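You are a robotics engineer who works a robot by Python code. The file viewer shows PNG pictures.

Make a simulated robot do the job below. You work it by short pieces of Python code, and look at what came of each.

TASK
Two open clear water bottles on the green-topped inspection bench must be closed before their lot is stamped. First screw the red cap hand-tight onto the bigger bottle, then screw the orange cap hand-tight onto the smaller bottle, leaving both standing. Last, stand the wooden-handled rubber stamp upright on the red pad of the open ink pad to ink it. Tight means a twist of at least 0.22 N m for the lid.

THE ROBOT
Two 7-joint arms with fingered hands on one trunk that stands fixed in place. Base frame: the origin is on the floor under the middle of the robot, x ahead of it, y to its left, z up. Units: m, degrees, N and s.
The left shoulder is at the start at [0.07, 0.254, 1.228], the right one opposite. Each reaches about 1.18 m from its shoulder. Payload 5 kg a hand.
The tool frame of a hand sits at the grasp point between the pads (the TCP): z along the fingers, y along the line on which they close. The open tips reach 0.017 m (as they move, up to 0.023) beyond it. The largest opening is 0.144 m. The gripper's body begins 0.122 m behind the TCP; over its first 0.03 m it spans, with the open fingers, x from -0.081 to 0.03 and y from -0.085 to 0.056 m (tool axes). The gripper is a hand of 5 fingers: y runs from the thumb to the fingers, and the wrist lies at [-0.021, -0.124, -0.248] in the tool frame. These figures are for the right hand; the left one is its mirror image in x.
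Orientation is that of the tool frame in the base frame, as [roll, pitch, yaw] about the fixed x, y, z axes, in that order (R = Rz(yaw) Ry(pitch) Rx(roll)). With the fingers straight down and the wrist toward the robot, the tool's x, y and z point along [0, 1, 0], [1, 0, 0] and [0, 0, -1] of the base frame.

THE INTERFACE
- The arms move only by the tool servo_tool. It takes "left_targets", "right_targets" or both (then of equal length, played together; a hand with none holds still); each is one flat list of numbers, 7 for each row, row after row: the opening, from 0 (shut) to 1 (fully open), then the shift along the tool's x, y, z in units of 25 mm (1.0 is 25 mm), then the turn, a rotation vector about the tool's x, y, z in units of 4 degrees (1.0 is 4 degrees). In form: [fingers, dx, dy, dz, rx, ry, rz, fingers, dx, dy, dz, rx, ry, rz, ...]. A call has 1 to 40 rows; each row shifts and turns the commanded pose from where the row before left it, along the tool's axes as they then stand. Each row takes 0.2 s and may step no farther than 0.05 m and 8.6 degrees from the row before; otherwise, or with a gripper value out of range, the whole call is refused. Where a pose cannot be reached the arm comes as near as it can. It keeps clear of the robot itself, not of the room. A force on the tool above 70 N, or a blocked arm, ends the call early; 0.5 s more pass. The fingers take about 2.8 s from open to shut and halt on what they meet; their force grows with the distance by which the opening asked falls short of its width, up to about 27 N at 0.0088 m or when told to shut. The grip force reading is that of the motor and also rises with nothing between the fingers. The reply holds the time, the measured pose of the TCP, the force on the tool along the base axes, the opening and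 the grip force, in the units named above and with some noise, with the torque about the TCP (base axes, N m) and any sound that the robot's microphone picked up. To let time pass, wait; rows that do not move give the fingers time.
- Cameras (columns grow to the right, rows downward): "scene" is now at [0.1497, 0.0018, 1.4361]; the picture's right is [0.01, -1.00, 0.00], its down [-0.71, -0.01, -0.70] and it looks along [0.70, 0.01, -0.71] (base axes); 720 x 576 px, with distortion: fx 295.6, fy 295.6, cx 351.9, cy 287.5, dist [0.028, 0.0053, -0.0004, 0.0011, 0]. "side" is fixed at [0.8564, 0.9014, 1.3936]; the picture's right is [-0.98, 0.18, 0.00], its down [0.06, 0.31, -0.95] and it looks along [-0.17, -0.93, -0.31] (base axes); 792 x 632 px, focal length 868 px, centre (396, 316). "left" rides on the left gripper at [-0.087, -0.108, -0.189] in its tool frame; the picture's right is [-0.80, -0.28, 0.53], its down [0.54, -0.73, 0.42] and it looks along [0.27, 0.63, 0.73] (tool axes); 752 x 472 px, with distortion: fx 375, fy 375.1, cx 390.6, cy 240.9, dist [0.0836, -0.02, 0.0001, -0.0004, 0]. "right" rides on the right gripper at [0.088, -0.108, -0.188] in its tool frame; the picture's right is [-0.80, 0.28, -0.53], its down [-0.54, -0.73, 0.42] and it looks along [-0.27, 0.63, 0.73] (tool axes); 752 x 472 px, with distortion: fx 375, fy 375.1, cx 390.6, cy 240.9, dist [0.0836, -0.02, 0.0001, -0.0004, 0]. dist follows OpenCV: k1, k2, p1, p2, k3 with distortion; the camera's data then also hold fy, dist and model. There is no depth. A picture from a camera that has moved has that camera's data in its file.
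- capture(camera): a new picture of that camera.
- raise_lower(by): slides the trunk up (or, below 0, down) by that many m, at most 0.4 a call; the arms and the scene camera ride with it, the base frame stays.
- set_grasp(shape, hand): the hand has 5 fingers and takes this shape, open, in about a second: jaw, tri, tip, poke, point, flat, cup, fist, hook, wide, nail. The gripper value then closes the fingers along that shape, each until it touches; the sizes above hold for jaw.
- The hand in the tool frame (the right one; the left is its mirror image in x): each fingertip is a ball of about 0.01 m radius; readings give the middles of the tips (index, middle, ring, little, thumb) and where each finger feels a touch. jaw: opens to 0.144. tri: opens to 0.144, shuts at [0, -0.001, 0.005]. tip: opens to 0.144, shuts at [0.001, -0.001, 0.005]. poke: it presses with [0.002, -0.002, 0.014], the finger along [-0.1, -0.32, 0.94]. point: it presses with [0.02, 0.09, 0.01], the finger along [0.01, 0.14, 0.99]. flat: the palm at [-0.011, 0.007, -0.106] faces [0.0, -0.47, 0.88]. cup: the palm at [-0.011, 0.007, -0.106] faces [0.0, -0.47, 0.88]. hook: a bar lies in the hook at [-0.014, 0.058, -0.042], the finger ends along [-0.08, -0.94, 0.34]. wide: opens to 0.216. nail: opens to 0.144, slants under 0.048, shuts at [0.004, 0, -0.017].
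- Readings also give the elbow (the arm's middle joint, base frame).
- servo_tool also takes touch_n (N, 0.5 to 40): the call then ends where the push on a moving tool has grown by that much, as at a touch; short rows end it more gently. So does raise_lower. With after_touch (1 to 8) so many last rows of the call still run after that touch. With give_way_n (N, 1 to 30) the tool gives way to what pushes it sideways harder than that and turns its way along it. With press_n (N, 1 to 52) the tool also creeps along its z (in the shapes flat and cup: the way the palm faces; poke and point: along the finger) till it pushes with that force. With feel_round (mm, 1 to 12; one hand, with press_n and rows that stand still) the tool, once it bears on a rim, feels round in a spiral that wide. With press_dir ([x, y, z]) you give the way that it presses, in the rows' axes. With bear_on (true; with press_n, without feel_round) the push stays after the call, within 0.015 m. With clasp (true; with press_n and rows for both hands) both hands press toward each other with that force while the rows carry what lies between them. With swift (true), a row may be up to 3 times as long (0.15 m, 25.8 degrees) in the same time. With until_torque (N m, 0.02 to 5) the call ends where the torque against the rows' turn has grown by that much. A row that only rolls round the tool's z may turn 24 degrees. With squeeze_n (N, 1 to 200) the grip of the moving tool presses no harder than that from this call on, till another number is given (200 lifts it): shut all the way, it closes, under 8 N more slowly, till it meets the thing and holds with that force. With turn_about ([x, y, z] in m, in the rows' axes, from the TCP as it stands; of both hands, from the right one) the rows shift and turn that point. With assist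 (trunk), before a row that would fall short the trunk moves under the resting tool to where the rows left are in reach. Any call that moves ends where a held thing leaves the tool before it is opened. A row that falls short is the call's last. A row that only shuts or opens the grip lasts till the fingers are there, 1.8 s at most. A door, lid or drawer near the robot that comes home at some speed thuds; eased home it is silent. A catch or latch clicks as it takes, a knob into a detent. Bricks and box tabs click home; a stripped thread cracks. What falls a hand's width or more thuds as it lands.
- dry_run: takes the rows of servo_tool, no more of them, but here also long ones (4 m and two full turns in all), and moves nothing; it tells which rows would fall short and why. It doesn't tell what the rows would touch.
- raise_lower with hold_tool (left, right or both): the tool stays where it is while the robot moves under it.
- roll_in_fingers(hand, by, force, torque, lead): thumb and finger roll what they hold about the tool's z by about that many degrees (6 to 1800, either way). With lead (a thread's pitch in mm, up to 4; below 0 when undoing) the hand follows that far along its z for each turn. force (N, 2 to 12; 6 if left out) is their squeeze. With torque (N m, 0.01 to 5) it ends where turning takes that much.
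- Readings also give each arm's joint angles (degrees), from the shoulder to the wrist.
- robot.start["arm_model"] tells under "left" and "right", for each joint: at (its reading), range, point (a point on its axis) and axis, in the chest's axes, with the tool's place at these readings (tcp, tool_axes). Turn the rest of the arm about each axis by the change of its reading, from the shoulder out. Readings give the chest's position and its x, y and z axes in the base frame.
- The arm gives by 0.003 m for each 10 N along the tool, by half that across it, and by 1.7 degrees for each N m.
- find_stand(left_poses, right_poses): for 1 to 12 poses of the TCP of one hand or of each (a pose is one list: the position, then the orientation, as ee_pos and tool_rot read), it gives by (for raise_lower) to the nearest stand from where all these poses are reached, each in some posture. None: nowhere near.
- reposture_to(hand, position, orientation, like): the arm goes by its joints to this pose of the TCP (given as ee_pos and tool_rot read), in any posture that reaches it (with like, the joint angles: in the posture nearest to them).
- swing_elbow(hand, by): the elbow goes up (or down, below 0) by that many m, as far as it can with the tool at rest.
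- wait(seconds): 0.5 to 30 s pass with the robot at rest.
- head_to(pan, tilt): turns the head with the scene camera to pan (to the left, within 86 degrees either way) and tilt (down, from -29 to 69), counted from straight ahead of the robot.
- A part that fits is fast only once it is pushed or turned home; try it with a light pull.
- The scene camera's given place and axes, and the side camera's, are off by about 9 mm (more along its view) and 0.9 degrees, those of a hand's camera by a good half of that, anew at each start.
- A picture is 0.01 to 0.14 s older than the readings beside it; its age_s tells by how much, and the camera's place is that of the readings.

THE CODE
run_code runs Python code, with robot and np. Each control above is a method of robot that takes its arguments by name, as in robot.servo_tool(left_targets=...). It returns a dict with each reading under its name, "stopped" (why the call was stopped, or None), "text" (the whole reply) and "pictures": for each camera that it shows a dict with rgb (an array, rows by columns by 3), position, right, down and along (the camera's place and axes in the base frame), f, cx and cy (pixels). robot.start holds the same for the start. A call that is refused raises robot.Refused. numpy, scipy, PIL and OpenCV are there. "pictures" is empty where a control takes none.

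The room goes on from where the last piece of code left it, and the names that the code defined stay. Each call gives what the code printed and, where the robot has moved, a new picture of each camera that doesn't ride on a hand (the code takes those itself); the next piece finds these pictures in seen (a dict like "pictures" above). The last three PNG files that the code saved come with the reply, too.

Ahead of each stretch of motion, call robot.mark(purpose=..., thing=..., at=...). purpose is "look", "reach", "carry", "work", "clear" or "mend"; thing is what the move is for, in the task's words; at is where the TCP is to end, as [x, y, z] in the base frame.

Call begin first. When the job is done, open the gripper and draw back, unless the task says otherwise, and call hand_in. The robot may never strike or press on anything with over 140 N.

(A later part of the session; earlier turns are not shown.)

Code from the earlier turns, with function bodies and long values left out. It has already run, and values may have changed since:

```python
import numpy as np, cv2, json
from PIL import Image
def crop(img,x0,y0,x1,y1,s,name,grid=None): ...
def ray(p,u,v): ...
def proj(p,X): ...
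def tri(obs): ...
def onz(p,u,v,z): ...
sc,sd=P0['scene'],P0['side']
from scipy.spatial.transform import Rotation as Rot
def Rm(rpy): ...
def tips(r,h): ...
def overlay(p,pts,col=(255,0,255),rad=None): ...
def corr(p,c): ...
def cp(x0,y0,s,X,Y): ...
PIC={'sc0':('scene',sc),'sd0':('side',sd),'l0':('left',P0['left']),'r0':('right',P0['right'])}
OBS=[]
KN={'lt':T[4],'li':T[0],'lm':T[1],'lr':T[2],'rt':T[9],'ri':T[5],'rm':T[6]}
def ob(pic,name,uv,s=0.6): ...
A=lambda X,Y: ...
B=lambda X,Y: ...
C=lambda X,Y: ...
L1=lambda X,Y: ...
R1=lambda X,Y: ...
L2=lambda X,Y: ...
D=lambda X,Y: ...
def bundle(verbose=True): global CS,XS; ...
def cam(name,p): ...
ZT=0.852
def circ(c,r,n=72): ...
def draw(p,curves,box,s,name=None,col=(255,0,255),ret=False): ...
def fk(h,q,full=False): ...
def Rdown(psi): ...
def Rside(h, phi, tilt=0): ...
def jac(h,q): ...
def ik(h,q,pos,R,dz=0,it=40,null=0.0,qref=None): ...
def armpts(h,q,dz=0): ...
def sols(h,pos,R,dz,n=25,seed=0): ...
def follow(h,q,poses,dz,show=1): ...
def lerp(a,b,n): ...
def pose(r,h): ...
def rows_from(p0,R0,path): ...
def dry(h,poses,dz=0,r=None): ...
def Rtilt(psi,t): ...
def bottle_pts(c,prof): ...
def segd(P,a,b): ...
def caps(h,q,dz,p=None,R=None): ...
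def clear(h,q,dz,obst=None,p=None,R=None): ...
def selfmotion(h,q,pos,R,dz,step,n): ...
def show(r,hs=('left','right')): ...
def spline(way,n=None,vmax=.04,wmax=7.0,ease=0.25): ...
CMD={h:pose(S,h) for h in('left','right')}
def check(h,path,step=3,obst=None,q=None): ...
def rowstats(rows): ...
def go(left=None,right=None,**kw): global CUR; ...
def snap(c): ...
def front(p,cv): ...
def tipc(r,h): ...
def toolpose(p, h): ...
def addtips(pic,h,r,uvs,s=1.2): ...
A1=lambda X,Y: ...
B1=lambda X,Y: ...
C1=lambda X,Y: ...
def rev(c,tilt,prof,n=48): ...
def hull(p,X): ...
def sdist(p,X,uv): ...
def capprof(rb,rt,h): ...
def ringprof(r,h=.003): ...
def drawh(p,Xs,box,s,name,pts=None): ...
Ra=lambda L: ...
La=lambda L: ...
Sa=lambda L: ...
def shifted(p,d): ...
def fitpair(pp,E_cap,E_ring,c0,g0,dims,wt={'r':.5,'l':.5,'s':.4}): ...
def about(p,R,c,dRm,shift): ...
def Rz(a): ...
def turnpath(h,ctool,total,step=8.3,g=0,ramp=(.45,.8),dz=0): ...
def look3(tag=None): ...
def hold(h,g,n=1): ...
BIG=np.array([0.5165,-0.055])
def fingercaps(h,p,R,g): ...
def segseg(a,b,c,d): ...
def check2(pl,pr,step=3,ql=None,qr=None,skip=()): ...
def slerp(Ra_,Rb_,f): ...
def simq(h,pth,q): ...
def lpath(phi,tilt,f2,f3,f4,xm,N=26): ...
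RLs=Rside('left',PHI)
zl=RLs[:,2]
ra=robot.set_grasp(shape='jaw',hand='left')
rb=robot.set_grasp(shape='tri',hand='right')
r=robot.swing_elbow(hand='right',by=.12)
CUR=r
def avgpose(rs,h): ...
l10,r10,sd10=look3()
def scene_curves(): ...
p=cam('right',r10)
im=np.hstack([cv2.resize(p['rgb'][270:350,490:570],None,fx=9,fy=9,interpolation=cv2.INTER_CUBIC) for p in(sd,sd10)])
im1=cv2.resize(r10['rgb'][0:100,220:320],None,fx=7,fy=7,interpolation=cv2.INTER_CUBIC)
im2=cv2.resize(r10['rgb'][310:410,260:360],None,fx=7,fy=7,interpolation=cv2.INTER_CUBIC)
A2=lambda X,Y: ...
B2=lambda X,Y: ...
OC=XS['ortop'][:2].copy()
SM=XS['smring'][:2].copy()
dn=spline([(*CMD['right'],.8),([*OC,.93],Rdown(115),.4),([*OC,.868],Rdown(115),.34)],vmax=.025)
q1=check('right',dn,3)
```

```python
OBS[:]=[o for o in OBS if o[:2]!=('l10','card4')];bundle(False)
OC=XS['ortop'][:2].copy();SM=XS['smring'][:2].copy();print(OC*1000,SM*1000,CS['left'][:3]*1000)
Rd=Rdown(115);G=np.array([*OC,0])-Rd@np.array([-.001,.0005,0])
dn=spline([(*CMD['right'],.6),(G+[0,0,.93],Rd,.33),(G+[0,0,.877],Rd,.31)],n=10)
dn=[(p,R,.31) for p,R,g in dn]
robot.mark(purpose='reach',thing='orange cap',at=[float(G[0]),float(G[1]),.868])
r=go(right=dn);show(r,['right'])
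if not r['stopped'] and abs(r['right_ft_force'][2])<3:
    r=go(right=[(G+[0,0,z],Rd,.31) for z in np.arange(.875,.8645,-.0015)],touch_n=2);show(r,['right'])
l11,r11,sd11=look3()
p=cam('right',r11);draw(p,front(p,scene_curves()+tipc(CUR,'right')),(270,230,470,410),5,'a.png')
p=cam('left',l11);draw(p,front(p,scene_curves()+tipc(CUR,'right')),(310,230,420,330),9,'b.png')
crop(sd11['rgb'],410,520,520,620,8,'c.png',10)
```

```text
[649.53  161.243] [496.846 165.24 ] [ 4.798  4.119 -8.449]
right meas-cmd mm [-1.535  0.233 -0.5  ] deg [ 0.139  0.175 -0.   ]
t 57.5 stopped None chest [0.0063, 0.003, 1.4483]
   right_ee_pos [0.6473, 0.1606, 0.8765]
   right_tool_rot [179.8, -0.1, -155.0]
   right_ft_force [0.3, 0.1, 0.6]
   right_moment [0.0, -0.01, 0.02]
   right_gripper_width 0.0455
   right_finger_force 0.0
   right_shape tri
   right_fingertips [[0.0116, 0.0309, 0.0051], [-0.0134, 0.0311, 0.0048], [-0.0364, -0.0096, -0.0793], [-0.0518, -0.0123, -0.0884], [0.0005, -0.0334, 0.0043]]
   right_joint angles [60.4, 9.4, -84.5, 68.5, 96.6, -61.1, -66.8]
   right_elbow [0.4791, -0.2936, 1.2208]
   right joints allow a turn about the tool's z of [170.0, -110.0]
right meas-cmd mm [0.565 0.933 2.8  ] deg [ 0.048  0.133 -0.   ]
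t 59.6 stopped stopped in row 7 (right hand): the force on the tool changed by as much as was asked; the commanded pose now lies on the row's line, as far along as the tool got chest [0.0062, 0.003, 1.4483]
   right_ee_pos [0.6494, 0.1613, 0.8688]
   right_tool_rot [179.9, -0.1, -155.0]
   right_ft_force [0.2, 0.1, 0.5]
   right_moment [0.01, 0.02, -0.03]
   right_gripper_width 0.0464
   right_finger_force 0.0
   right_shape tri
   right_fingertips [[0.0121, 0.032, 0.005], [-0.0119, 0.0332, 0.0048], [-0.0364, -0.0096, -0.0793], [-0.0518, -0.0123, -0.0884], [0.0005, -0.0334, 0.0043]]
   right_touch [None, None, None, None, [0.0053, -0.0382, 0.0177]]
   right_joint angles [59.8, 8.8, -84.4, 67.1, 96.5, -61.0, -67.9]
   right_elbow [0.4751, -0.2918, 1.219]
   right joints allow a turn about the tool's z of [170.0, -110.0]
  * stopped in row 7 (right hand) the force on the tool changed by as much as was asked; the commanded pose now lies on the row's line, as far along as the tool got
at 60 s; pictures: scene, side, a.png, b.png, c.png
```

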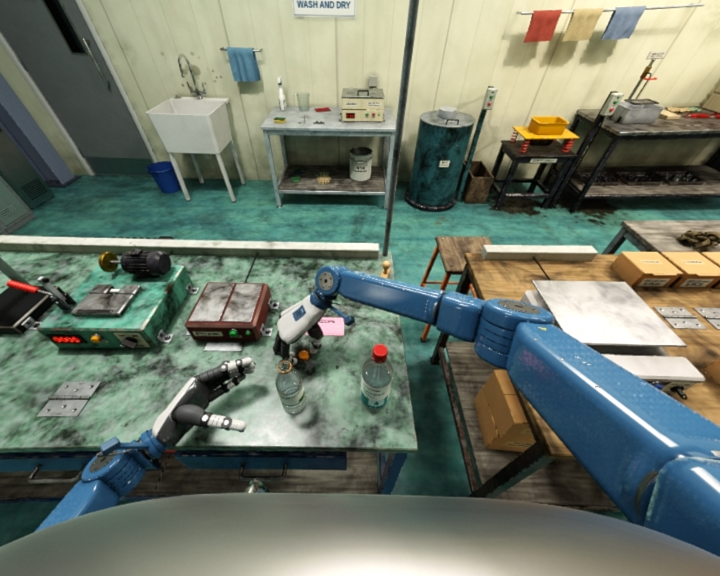

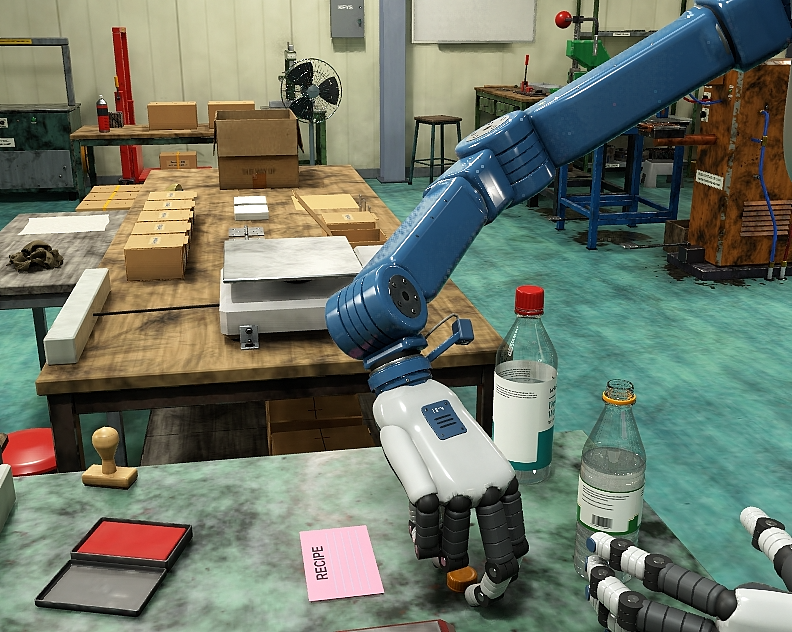

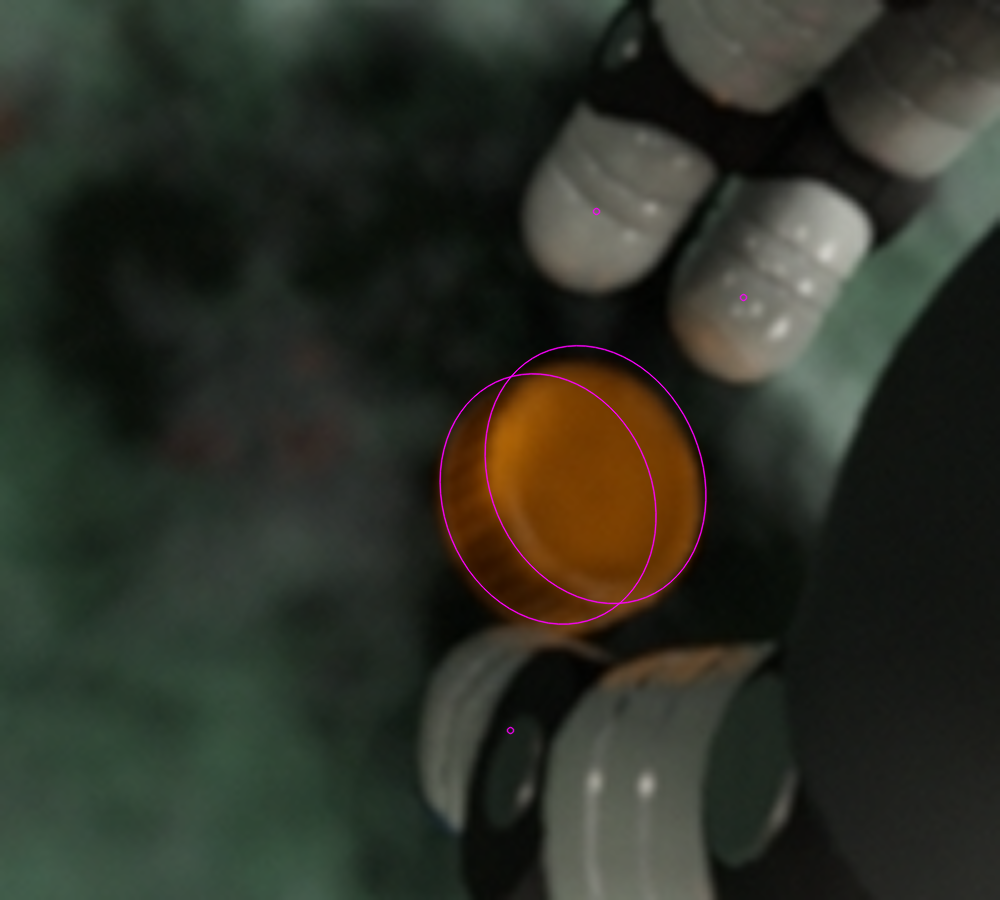

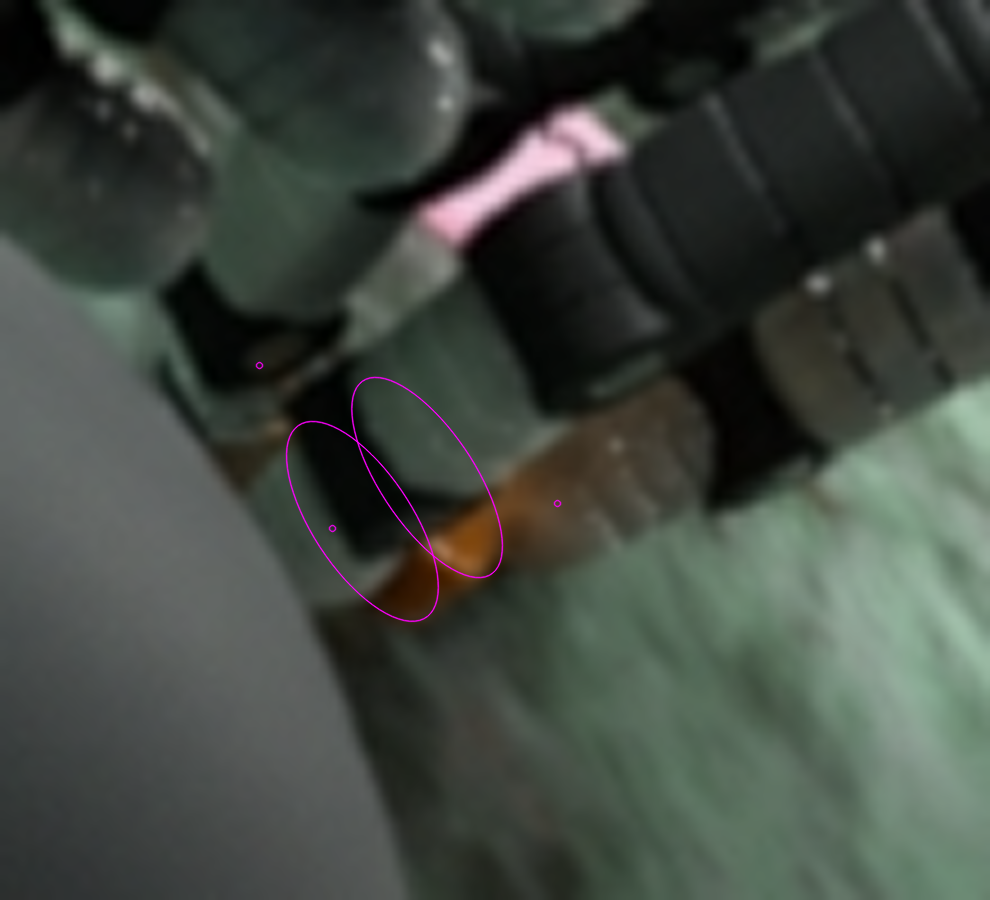

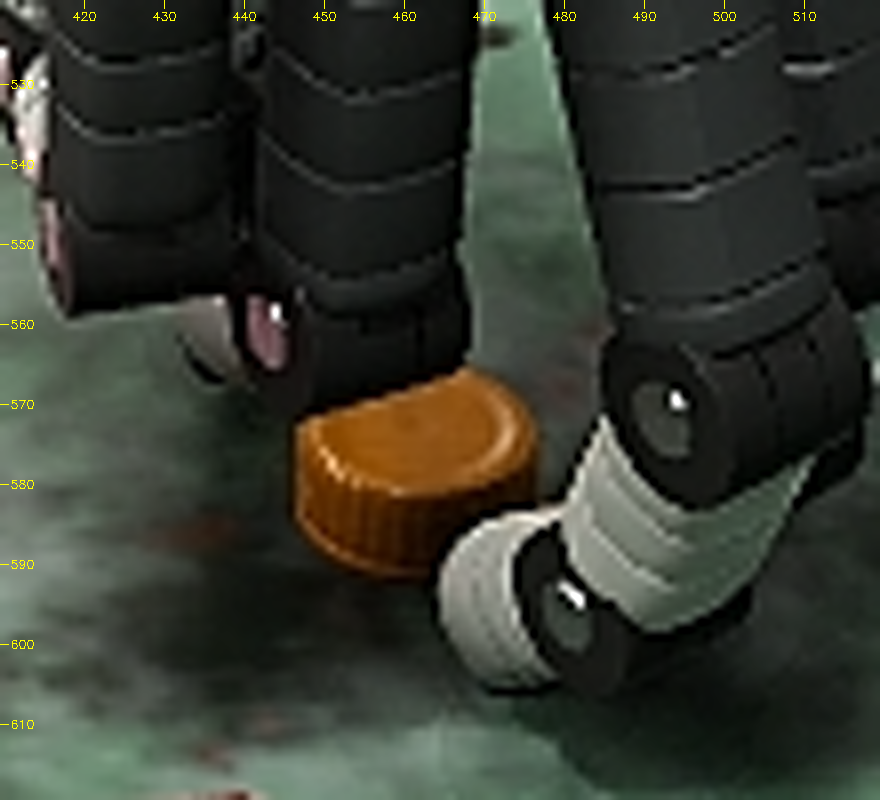

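```python
r=go(right=hold('right',0,3),squeeze_n=9);show(r,['right'])
l12,r12,sd12=look3()
p=cam('right',r12);draw(p,front(p,scene_curves()+tipc(CUR,'right')),(270,230,470,410),5,'a.png')
crop(sd12['rgb'],410,520,520,620,8,'c.png',10)
```

```text
right meas-cmd mm [0.1 0.  0.2] deg [0. 0. 0.]
t 61.9 stopped None chest [0.0061, 0.003, 1.4483]
   right_ee_pos [0.6495, 0.1613, 0.869]
   right_tool_rot [179.9, -0.1, -155.0]
   right_ft_force [0.2, -0.7, 1.5]
   right_mean force [0.02, -0.26, 1.7]
   right_moment [-0.03, 0.02, 0.02]
   right_gripper_width 0.0237
   right_finger_force 9.0
   right_shape tri
   right_fingertips [[0.0123, 0.0206, 0.0059], [-0.0126, 0.0212, 0.005], [-0.0349, -0.0087, -0.0903], [-0.0526, -0.0088, -0.0977], [-0.0008, -0.0242, 0.0041]]
   right_touch [[0.007, 0.0139, 0.006], [-0.0083, 0.0141, 0.0048], None, None, [0.0006, -0.0173, 0.007]]
   right_joint angles [59.8, 8.8, -84.3, 67.1, 96.5, -61.0, -67.9]
   right_elbow [0.4751, -0.2918, 1.219]
   right joints allow a turn about the tool's z of [170.0, -110.0]
at 62 s; pictures: scene, side, a.png, c.png
```

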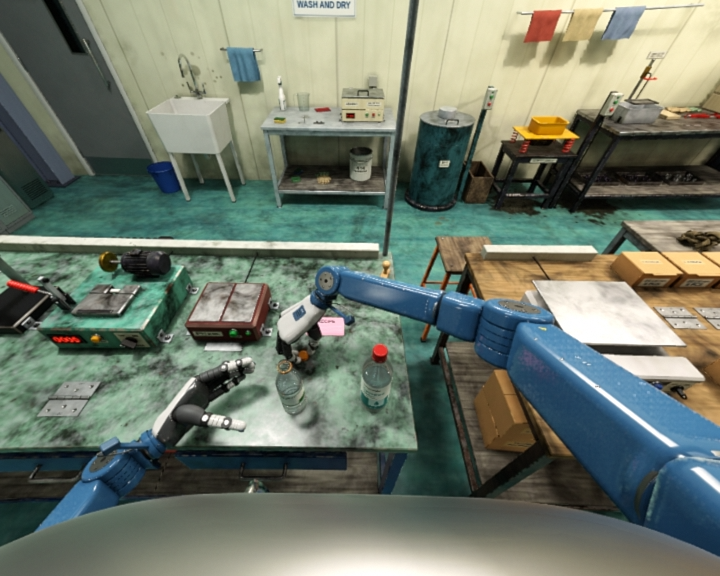

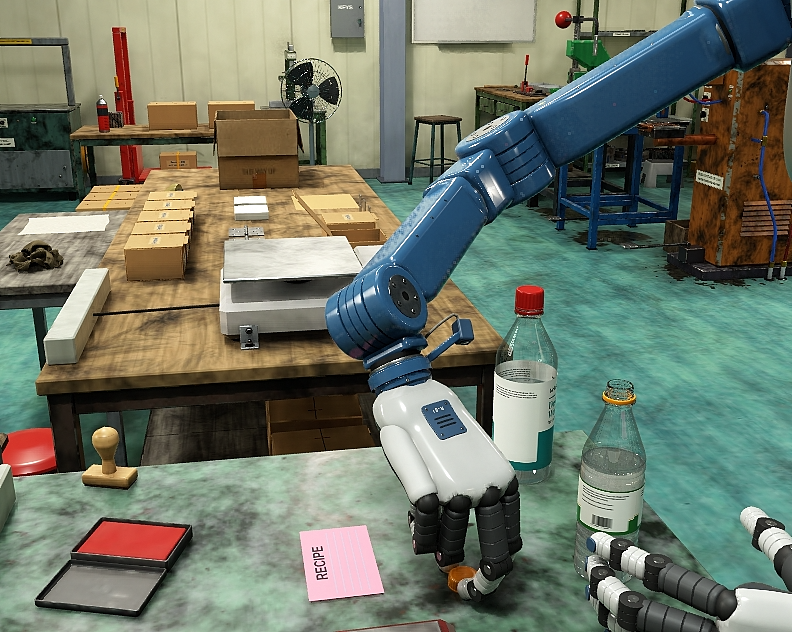

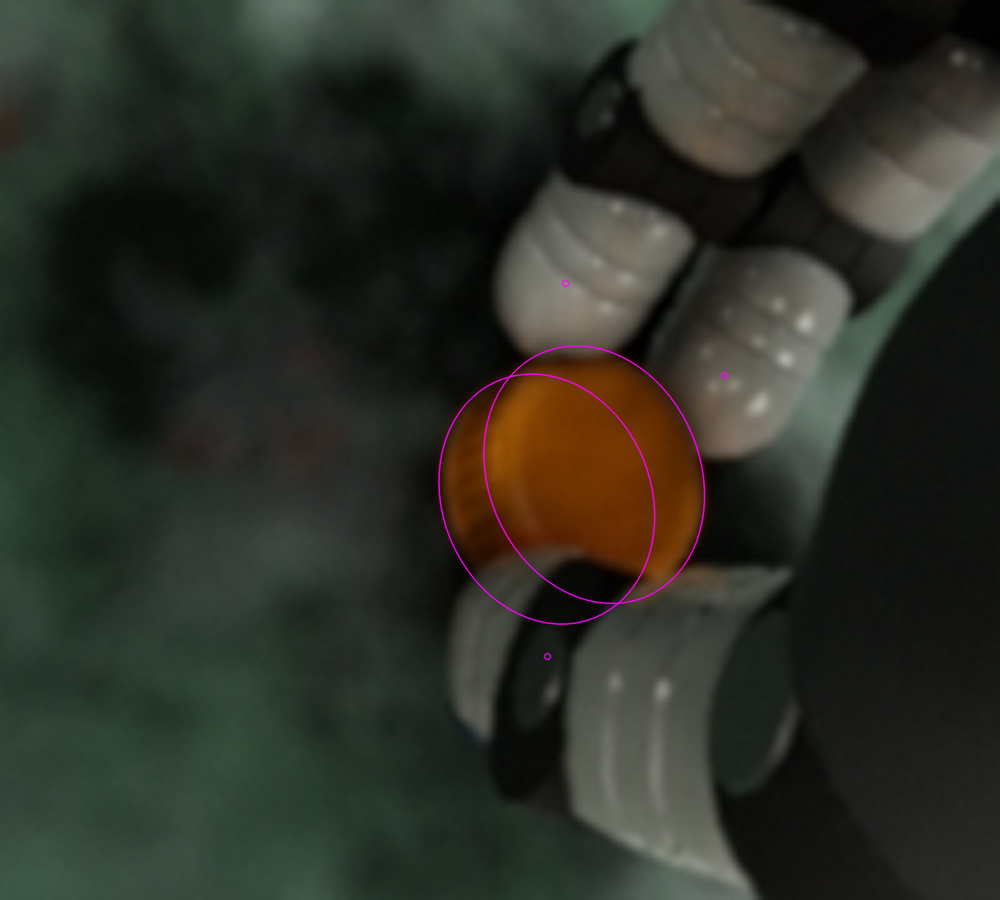

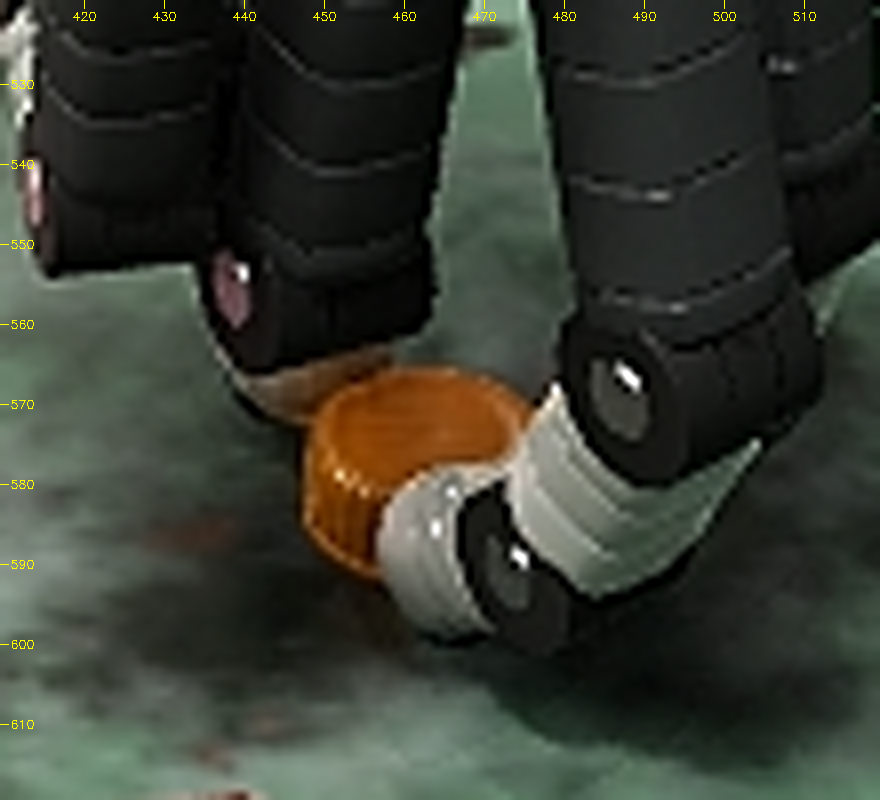

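```python
PSI2=155;Rs_=Rdown(PSI2);CTo=np.array([-.0006,-.0005,.005])
H=np.array([*SM,0])-Rs_@np.array([CTo[0],CTo[1],0])
p0,R0=CMD['right']
w=[(p0+[0,0,.008],R0,0),(p0+[.001,0,.10],Rdown(118),0),([.60,.162,1.082],Rdown(138),0),([.53,H[1],1.101],Rdown(PSI2-3),0),(H+[0,0,1.090],Rs_,0)]
pr_=[(p0+[0,0,.002],R0,0),(p0+[0,0,.008],R0,0)]+spline(w,vmax=.032,wmax=6.5);n=len(pr_)
GL=np.array([*SM,.958])-RLs@np.array([0,-.002,-.003])
pl_=[(*CMD['left'],1)]*5+spline([(*CMD['left'],1),(GL-.045*zl,RLs,.88),(GL,RLs,.64)],n=n-5)
print(rowstats(rows_from(*CMD['left'],pl_)),rowstats(rows_from(*CMD['right'],pr_)))
qq=check2(pl_,pr_,2)
t=robot.dry_run(left_targets=rows_from(*CMD['left'],pl_),right_targets=rows_from(*CMD['right'],pr_))['text'];print(t)
if t.startswith('every row'):
    robot.mark(purpose='carry',thing='orange cap',at=[float(H[0]),float(H[1]),1.09])
    r=go(pl_,pr_);show(r)
    l13,r13,sd13=look3()
    p=cam('left',l13);draw(p,front(p,scene_curves()+tipc(CUR,'left')+tipc(CUR,'right')),(0,0,752,472),2,'a.png')
    p=cam('right',r13);draw(p,front(p,scene_curves()+tipc(CUR,'left')+tipc(CUR,'right')),(0,0,752,472),2,'b.png')
```

```text
(15, np.float64(0.014715397406183193), np.float64(0.1671368300313858)) (15, np.float64(0.0316884943961915), np.float64(6.436802310591821))
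 0 | l [0.48  0.275 0.958] g1.00 q[-29  32   4 103 139 -43 -24] e0.000 0.088 th/small low 0.026 | r [0.649 0.161 0.871] g0.00 q[ 60   8 -84  66  97 -62 -68] e0.000 0.057 fore/big low 0.001 | LR 0.071 ('f0', 'palm')
 2 | l [0.48  0.275 0.958] g1.00 q[-29  32   4 103 139 -43 -24] e0.000 0.088 th/small low 0.026 | r [0.65  0.161 0.886] g0.00 q[ 61   9 -84  67  97 -62 -67] e0.000 0.066 fore/big low 0.016 | LR 0.073 ('f0', 'palm')
 4 | l [0.48  0.275 0.958] g1.00 q[-29  32   4 103 139 -43 -24] e0.000 0.088 th/small low 0.026 | r [0.65  0.161 0.936] g0.00 q[ 64  10 -83  72  98 -65 -64] e0.000 0.085 p0/small low 0.066 | LR 0.080 ('f0', 'p0')
 6 | l [0.482 0.261 0.958] g0.99 q[-29  32   3 104 138 -41 -24] e0.000 0.078 th/small low 0.025 | r [0.646 0.161 0.999] g0.00 q[ 68  10 -82  75 101 -70 -64] e0.000 0.090 f0/small low 0.129 | LR 0.095 ('f0', 'f0')
 8 | l [0.487 0.233 0.958] g0.95 q[-28  31   1 105 137 -38 -24] e0.000 0.055 th/small low 0.025 | r [0.622 0.162 1.057] g0.00 q[ 71  10 -80  78 104 -76 -67] e0.000 0.076 f0/small low 0.187 | LR 0.096 ('f0', 'f1')
10 | l [0.492 0.204 0.958] g0.87 q[-27  30  -2 106 135 -35 -23] e0.000 0.033 th/small low 0.025 | r [0.583 0.163 1.09 ] g0.00 q[ 73   9 -80  81 108 -83 -73] e0.000 0.050 f0/small low 0.220 | LR 0.097 ('f0', 'f1')
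12 | l [0.497 0.176 0.958] g0.73 q[-26  29  -5 107 133 -33 -23] e0.000 0.015 th/small low 0.025 | r [0.523 0.165 1.1  ] g0.00 q[ 73   8 -81  88 109 -86 -74] e0.000 0.024 f0/small low 0.230 | LR 0.108 ('f0', 'th')
14 | l [0.499 0.163 0.958] g0.64 q[-25  28  -6 108 133 -31 -23] e0.000 0.008 th/small low 0.025 | r [0.496 0.165 1.09 ] g0.00 q[ 72   9 -82  92 108 -85 -74] e0.000 0.012 f1/small low 0.220 | LR 0.103 ('f0', 'th')
every row is in reach
left fingertips at the last pose, as now bent (base frame): [[0.579, 0.172, 0.966], [0.58, 0.172, 0.943], [0.58, 0.178, 0.919], [0.572, 0.203, 0.897], [0.417, 0.146, 0.958]]
right fingertips at the last pose, as now bent (base frame): [[0.47, 0.163, 1.082], [0.48, 0.184, 1.083], [0.517, 0.192, 1.178], [0.524, 0.208, 1.186], [0.516, 0.155, 1.084]]
left meas-cmd mm [ 1.263  0.967 -0.8  ] deg [-0. -0. -0.]
right meas-cmd mm [-3.039  1.592 -0.2  ] deg [ 0.41  -0.303 -0.3  ]
t 65.4 stopped None chest [0.0061, 0.0026, 1.4482]
   left_ee_pos [0.5006, 0.1636, 0.9572]
   left_tool_rot [53.0, 90.0, -27.0]
   left_ft_force [0.0, -0.2, -0.1]
   left_moment [0.01, -0.04, -0.01]
   left_gripper_width 0.0945
   left_finger_force 3.2
   left_shape jaw
   left_fingertips [[-0.0077, 0.0563, 0.0058], [0.0146, 0.0582, 0.0058], [0.039, 0.0572, 0.0003], [0.0613, 0.0593, -0.0162], [0.0003, -0.0588, 0.0046]]
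   left_joint angles [-25.5, 27.6, -5.6, 107.9, 131.8, -31.9, -22.7]
   left_elbow [-0.0799, 0.4715, 1.0578]
   left joints allow a turn about the tool's z of [160.0, -50.0]
   right_ee_pos [0.4931, 0.1665, 1.0898]
   right_tool_rot [-179.9, 0.5, -115.3]
   right_ft_force [-0.2, 0.0, 0.1]
   right_moment [-0.01, -0.01, 0.03]
   right_gripper_width 0.0251
   right_finger_force 9.5
   right_shape tri
   right_fingertips [[0.0134, 0.0202, 0.0046], [-0.0115, 0.0199, 0.0051], [-0.036, -0.0074, -0.0929], [-0.0538, -0.0082, -0.1004], [-0.0008, -0.0242, 0.0041]]
   right_touch [[0.0081, 0.0135, 0.0056], [-0.0086, 0.0134, 0.005], None, None, [-0.0003, -0.0157, 0.0042]]
   right_joint angles [71.5, 9.1, -81.5, 93.3, 106.9, -84.5, -72.9]
   right_elbow [0.5127, -0.2936, 1.3032]
   right joints allow a turn about the tool's z of [210.0, -120.0]
at 65 s; pictures: scene, side, a.png, b.png
```

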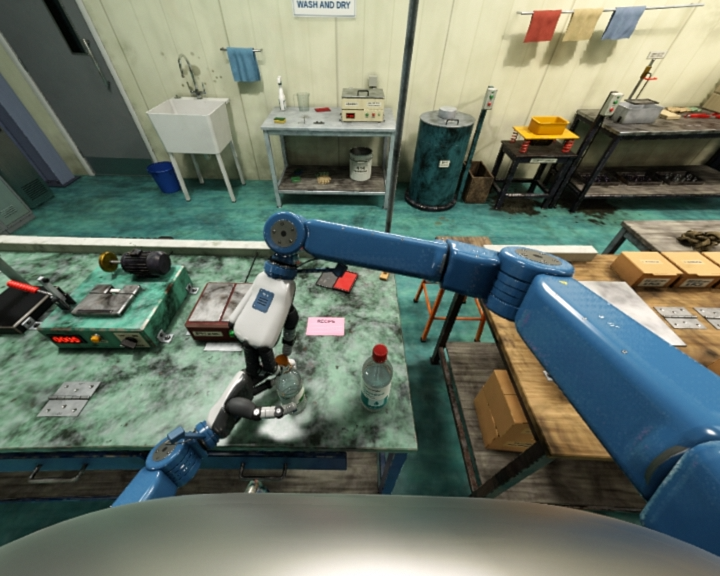

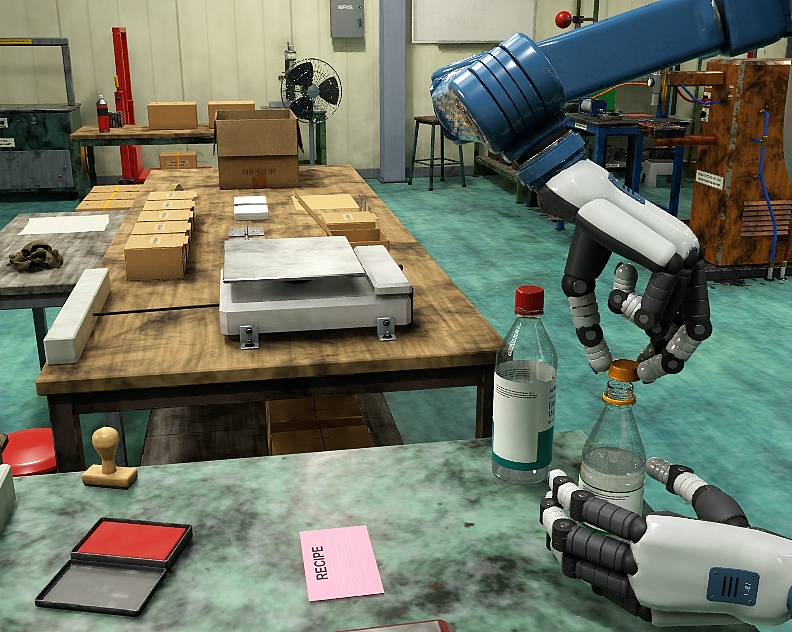

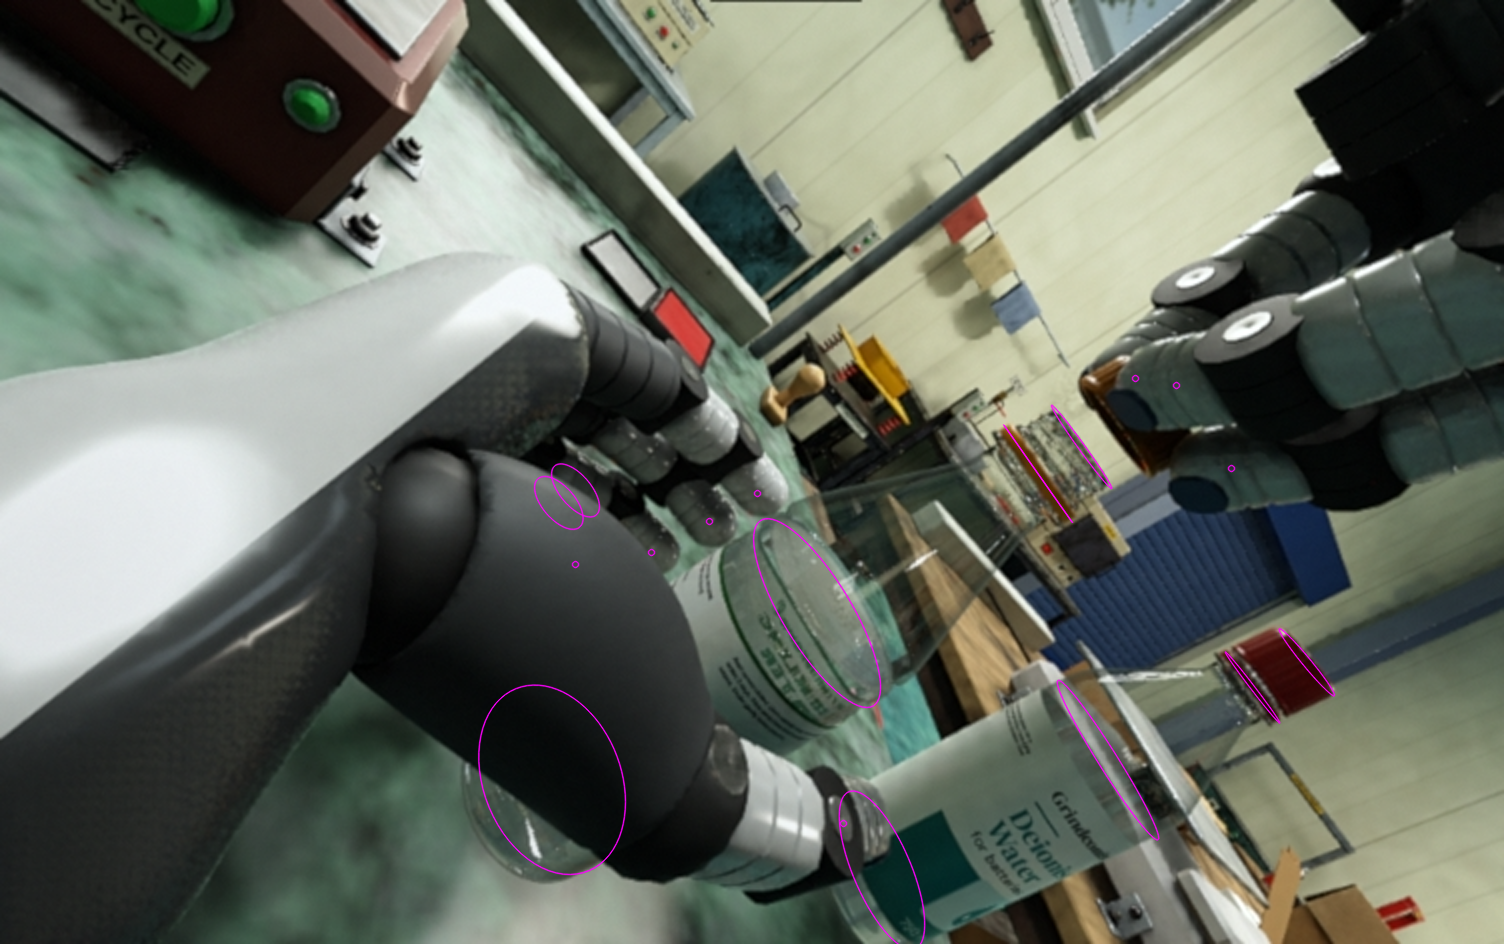

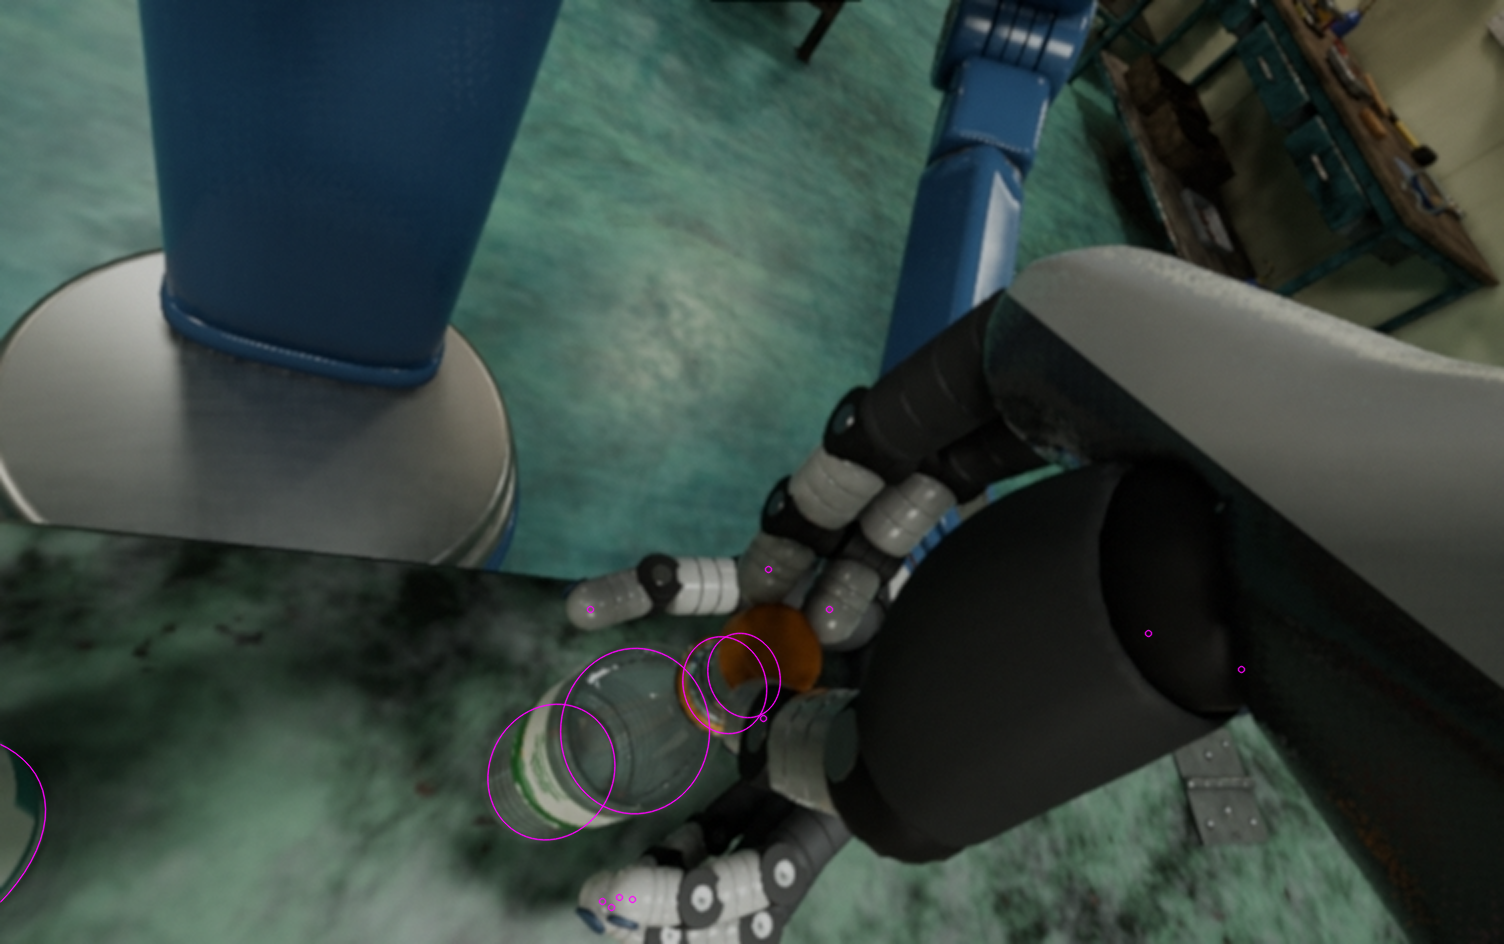

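```python
robot.mark(purpose='reach',thing='smaller bottle',at=[float(v) for v in GL])
r=go(left=hold('left',0,3),squeeze_n=10);show(r)
l14,r14,sd14=look3()
crop(l14['rgb'],480,165,620,275,8,'a.png',10)
crop(r14['rgb'],325,285,425,385,10,'b.png',10)
crop(sd14['rgb'],585,345,660,420,13,'c.png',10)
```

```text
left meas-cmd mm [ 0.863  1.067 -0.9  ] deg [ 0.098 -0.021 -0.   ]
t 67.7 stopped None chest [0.006, 0.0026, 1.4482]
   left_ee_pos [0.5002, 0.1637, 0.9571]
   left_tool_rot [158.0, 89.9, 78.0]
   left_ft_force [-0.1, -0.1, 0.0]
   left_mean force [-0.03, -0.08, 0.23]
   left_moment [0.04, -0.03, 0.01]
   left_gripper_width 0.0544
   left_finger_force 10.3
   left_shape jaw
   left_fingertips [[-0.008, 0.0364, 0.0061], [0.0164, 0.0365, 0.0054], [0.0386, 0.0358, 0.001], [0.0604, 0.0325, -0.0169], [-0.0001, -0.0432, 0.0038]]
   left_touch [[-0.0078, 0.0277, 0.0056], [0.0151, 0.0278, 0.0066], [0.0393, 0.0266, 0.0001], None, [-0.0002, -0.0338, 0.0044]]
   left_joint angles [-25.5, 27.6, -5.5, 107.9, 131.8, -31.9, -22.7]
   left_elbow [-0.0777, 0.4674, 1.057]
   left joints allow a turn about the tool's z of [160.0, -50.0]
   right_ee_pos [0.4932, 0.1654, 1.0886]
   right_tool_rot [180.0, 0.4, -115.3]
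   right_ft_force [0.5, -1.1, -0.7]
   right_mean force [-0.01, -0.12, -0.22]
   right_moment [-0.01, 0.03, -0.01]
   right_gripper_width 0.0251
   right_finger_force 9.0
   right_shape tri
   right_fingertips [[0.0134, 0.0202, 0.0046], [-0.0115, 0.0199, 0.0051], [-0.036, -0.0074, -0.0929], [-0.0538, -0.0082, -0.1004], [0.0007, -0.0237, 0.0042]]
   right_touch [[0.0082, 0.0132, 0.0051], [-0.0079, 0.0128, 0.0042], None, None, [0.0008, -0.0162, 0.0039]]
   right_joint angles [71.5, 9.1, -81.5, 93.3, 106.9, -84.5, -72.8]
   right_elbow [0.5137, -0.2911, 1.3051]
at 68 s; pictures: scene, side, a.png, b.png, c.png
```

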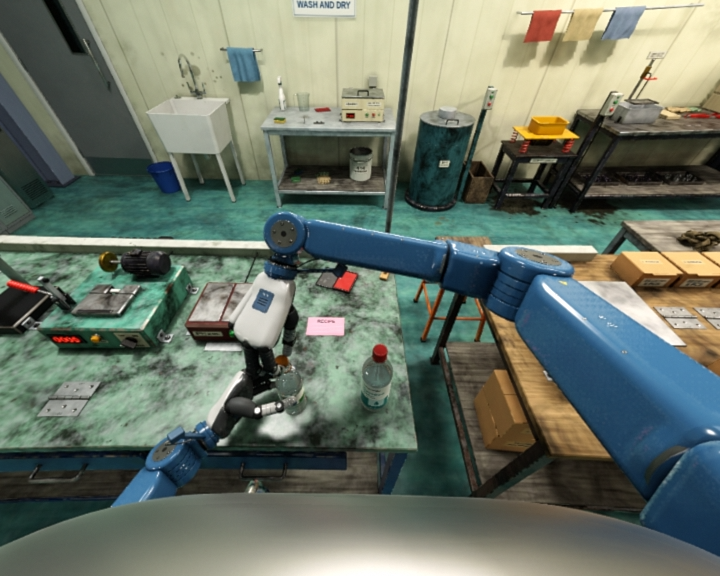

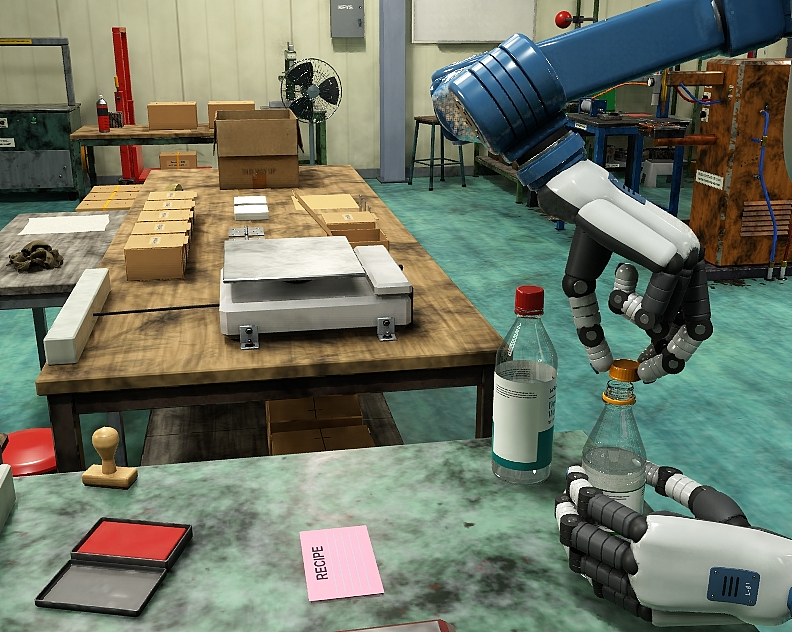

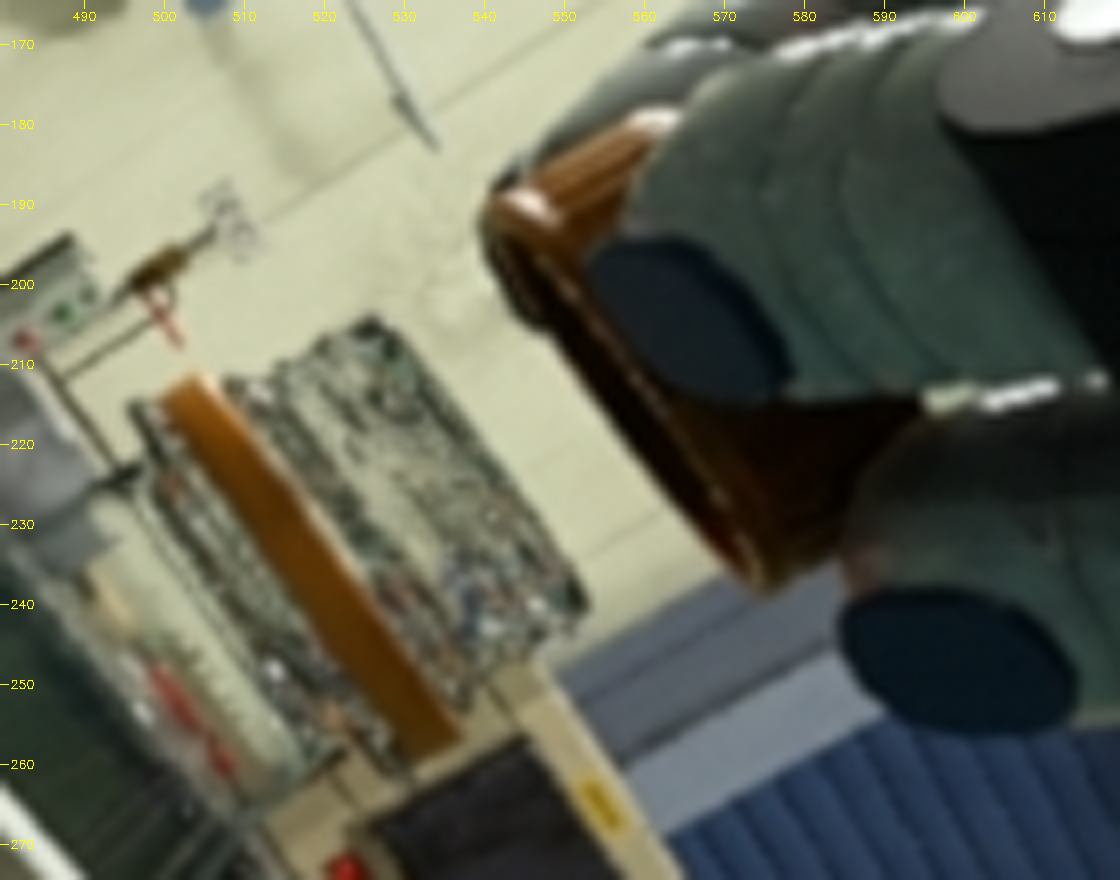

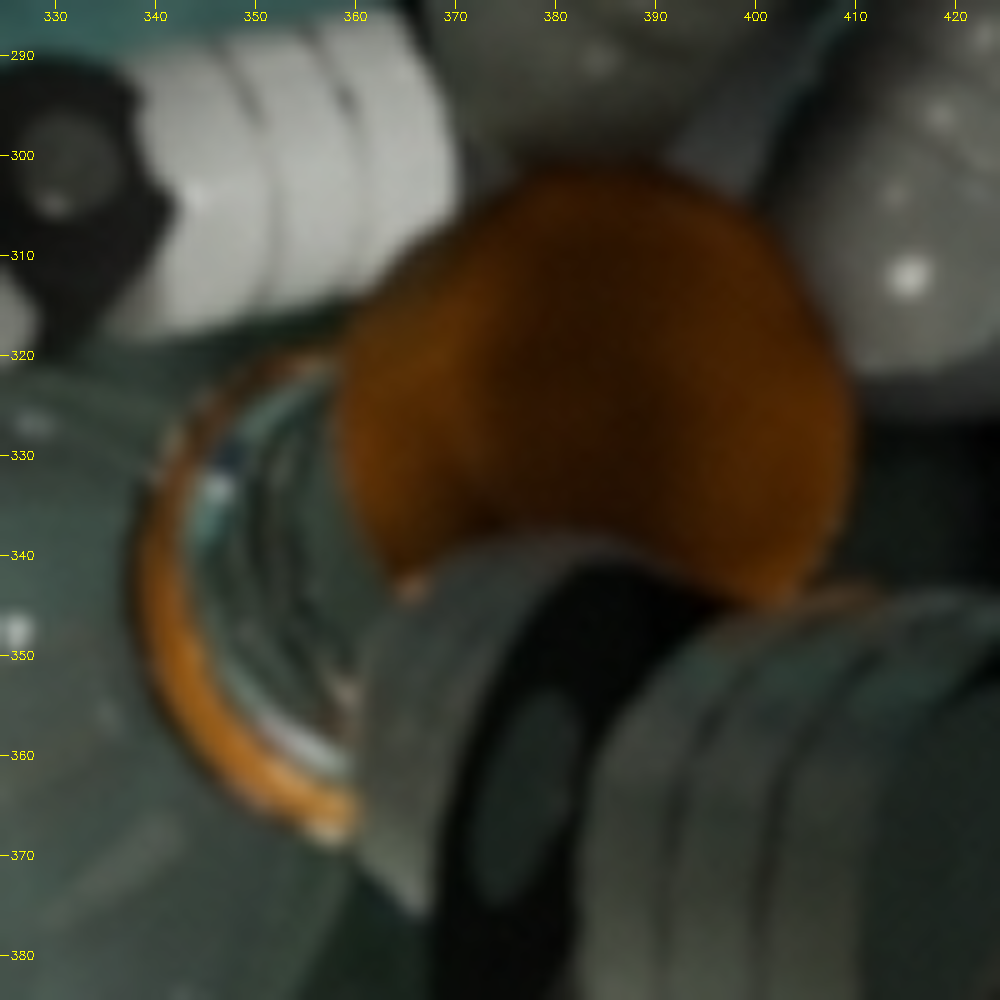

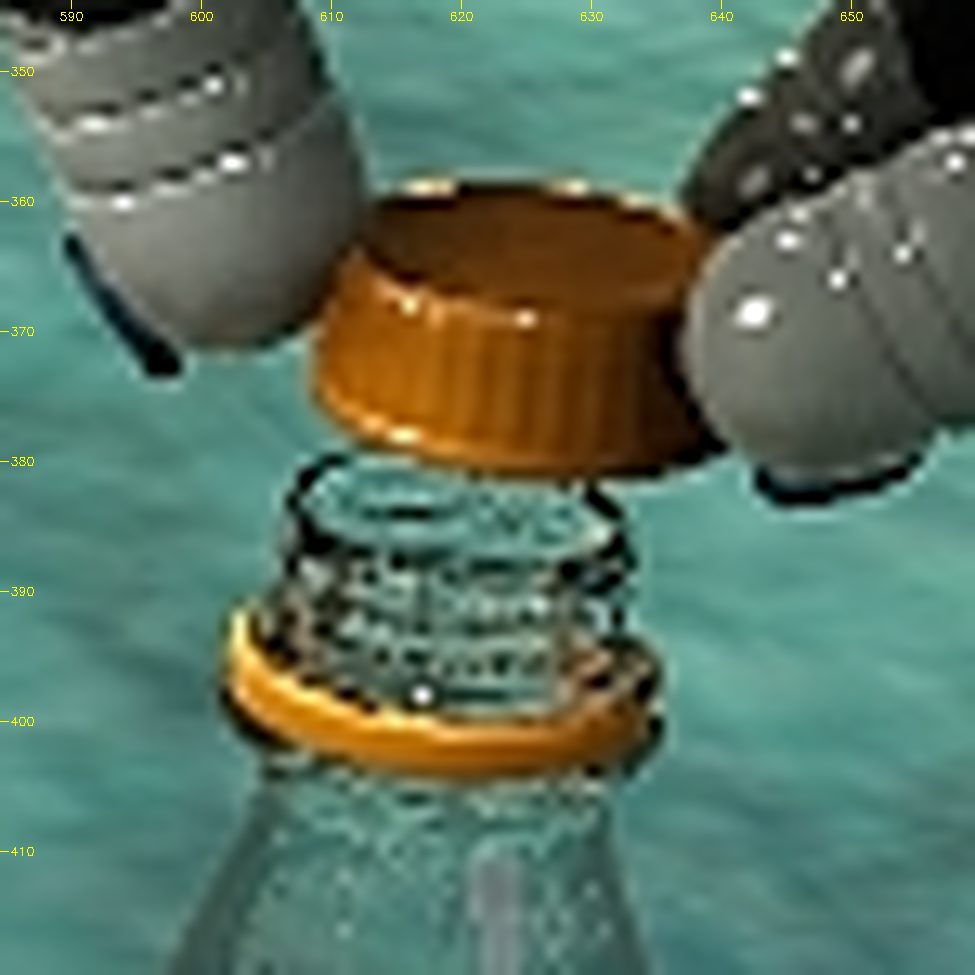

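```python
Lb=lambda L:np.array([cp(480,165,8,*x) for x in L]);Rb=lambda L:np.array([cp(325,285,10,*x) for x in L]);Sb=lambda L:np.array([cp(585,345,13,*x) for x in L])
E_cap={'l':Lb([(484,205),(481,235),(580,372),(640,458),(700,535),(745,582),(770,598),(810,578),(835,562),(580,147),(620,122),(655,106)]),
 'r':Rb([(590,155),(660,163),(740,205),(800,275),(845,365),(858,440),(845,520),(815,580),(470,205),(400,255),(335,380),(332,440),(350,515),(385,578)]),
 's':Sb([(430,183),(500,180),(580,184),(650,200),(310,350),(312,385),(345,422),(420,455),(500,476),(580,480),(660,474),(715,455)])}
E_ring={'l':Lb([(160,397),(200,372),(412,765),(462,738),(300,490),(350,560),(400,635),(230,500),(290,585),(350,675)]),
 'r':Rb([(290,348),(230,385),(180,445),(145,520),(135,600),(150,680),(190,750),(250,803),(320,835)]),
 's':Sb([(226,660),(240,712),(300,747),(380,768),(470,780),(560,772),(630,745),(662,690)])}
pp={'r':cam('right',r14),'l':cam('left',l14),'s':cam('side',sd14)}
np.set_printoptions(precision=4)
x,pq=fitpair(pp,E_cap,E_ring,[.494,.165,1.072],[.497,.165,1.049],np.array([.0157,.0152,.0115,.016]))
Xs=[rev(x[:3],x[3:5],capprof(*x[5:8])),rev(x[8:11],[0,0],ringprof(x[11])),rev(x[8:11],[0,0],[(0,.013),(.0133,.013)])]
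drawh(pq['l'],Xs,(480,165,620,275),7,'a.png',np.vstack([E_cap['l'],E_ring['l']]));drawh(pq['r'],Xs,(325,285,425,385),8,'b.png',np.vstack([E_cap['r'],E_ring['r']]));drawh(pq['s'],Xs,(585,345,660,420),11,'c.png',np.vstack([E_cap['s'],E_ring['s']]))
```

```text
cap bottom [0.4938 0.166  1.0721] tilt deg [ 0.5172 -0.5088] +- [0.7734 0.865 ] dims mm [15.6514 15.5371 12.8333 16.4263]
ring [0.4977 0.1642 1.0498] ring-cap mm [  3.9278  -1.7548 -22.3294] +- [0.2596 0.3634 0.2493] cam shifts [ 0.121   0.3376 -0.2087 -0.8564  0.3434  0.2009  0.6848 -0.7402  0.0078] rms 0.9136878222322251
at 68 s; pictures: a.png, b.png, c.png
```

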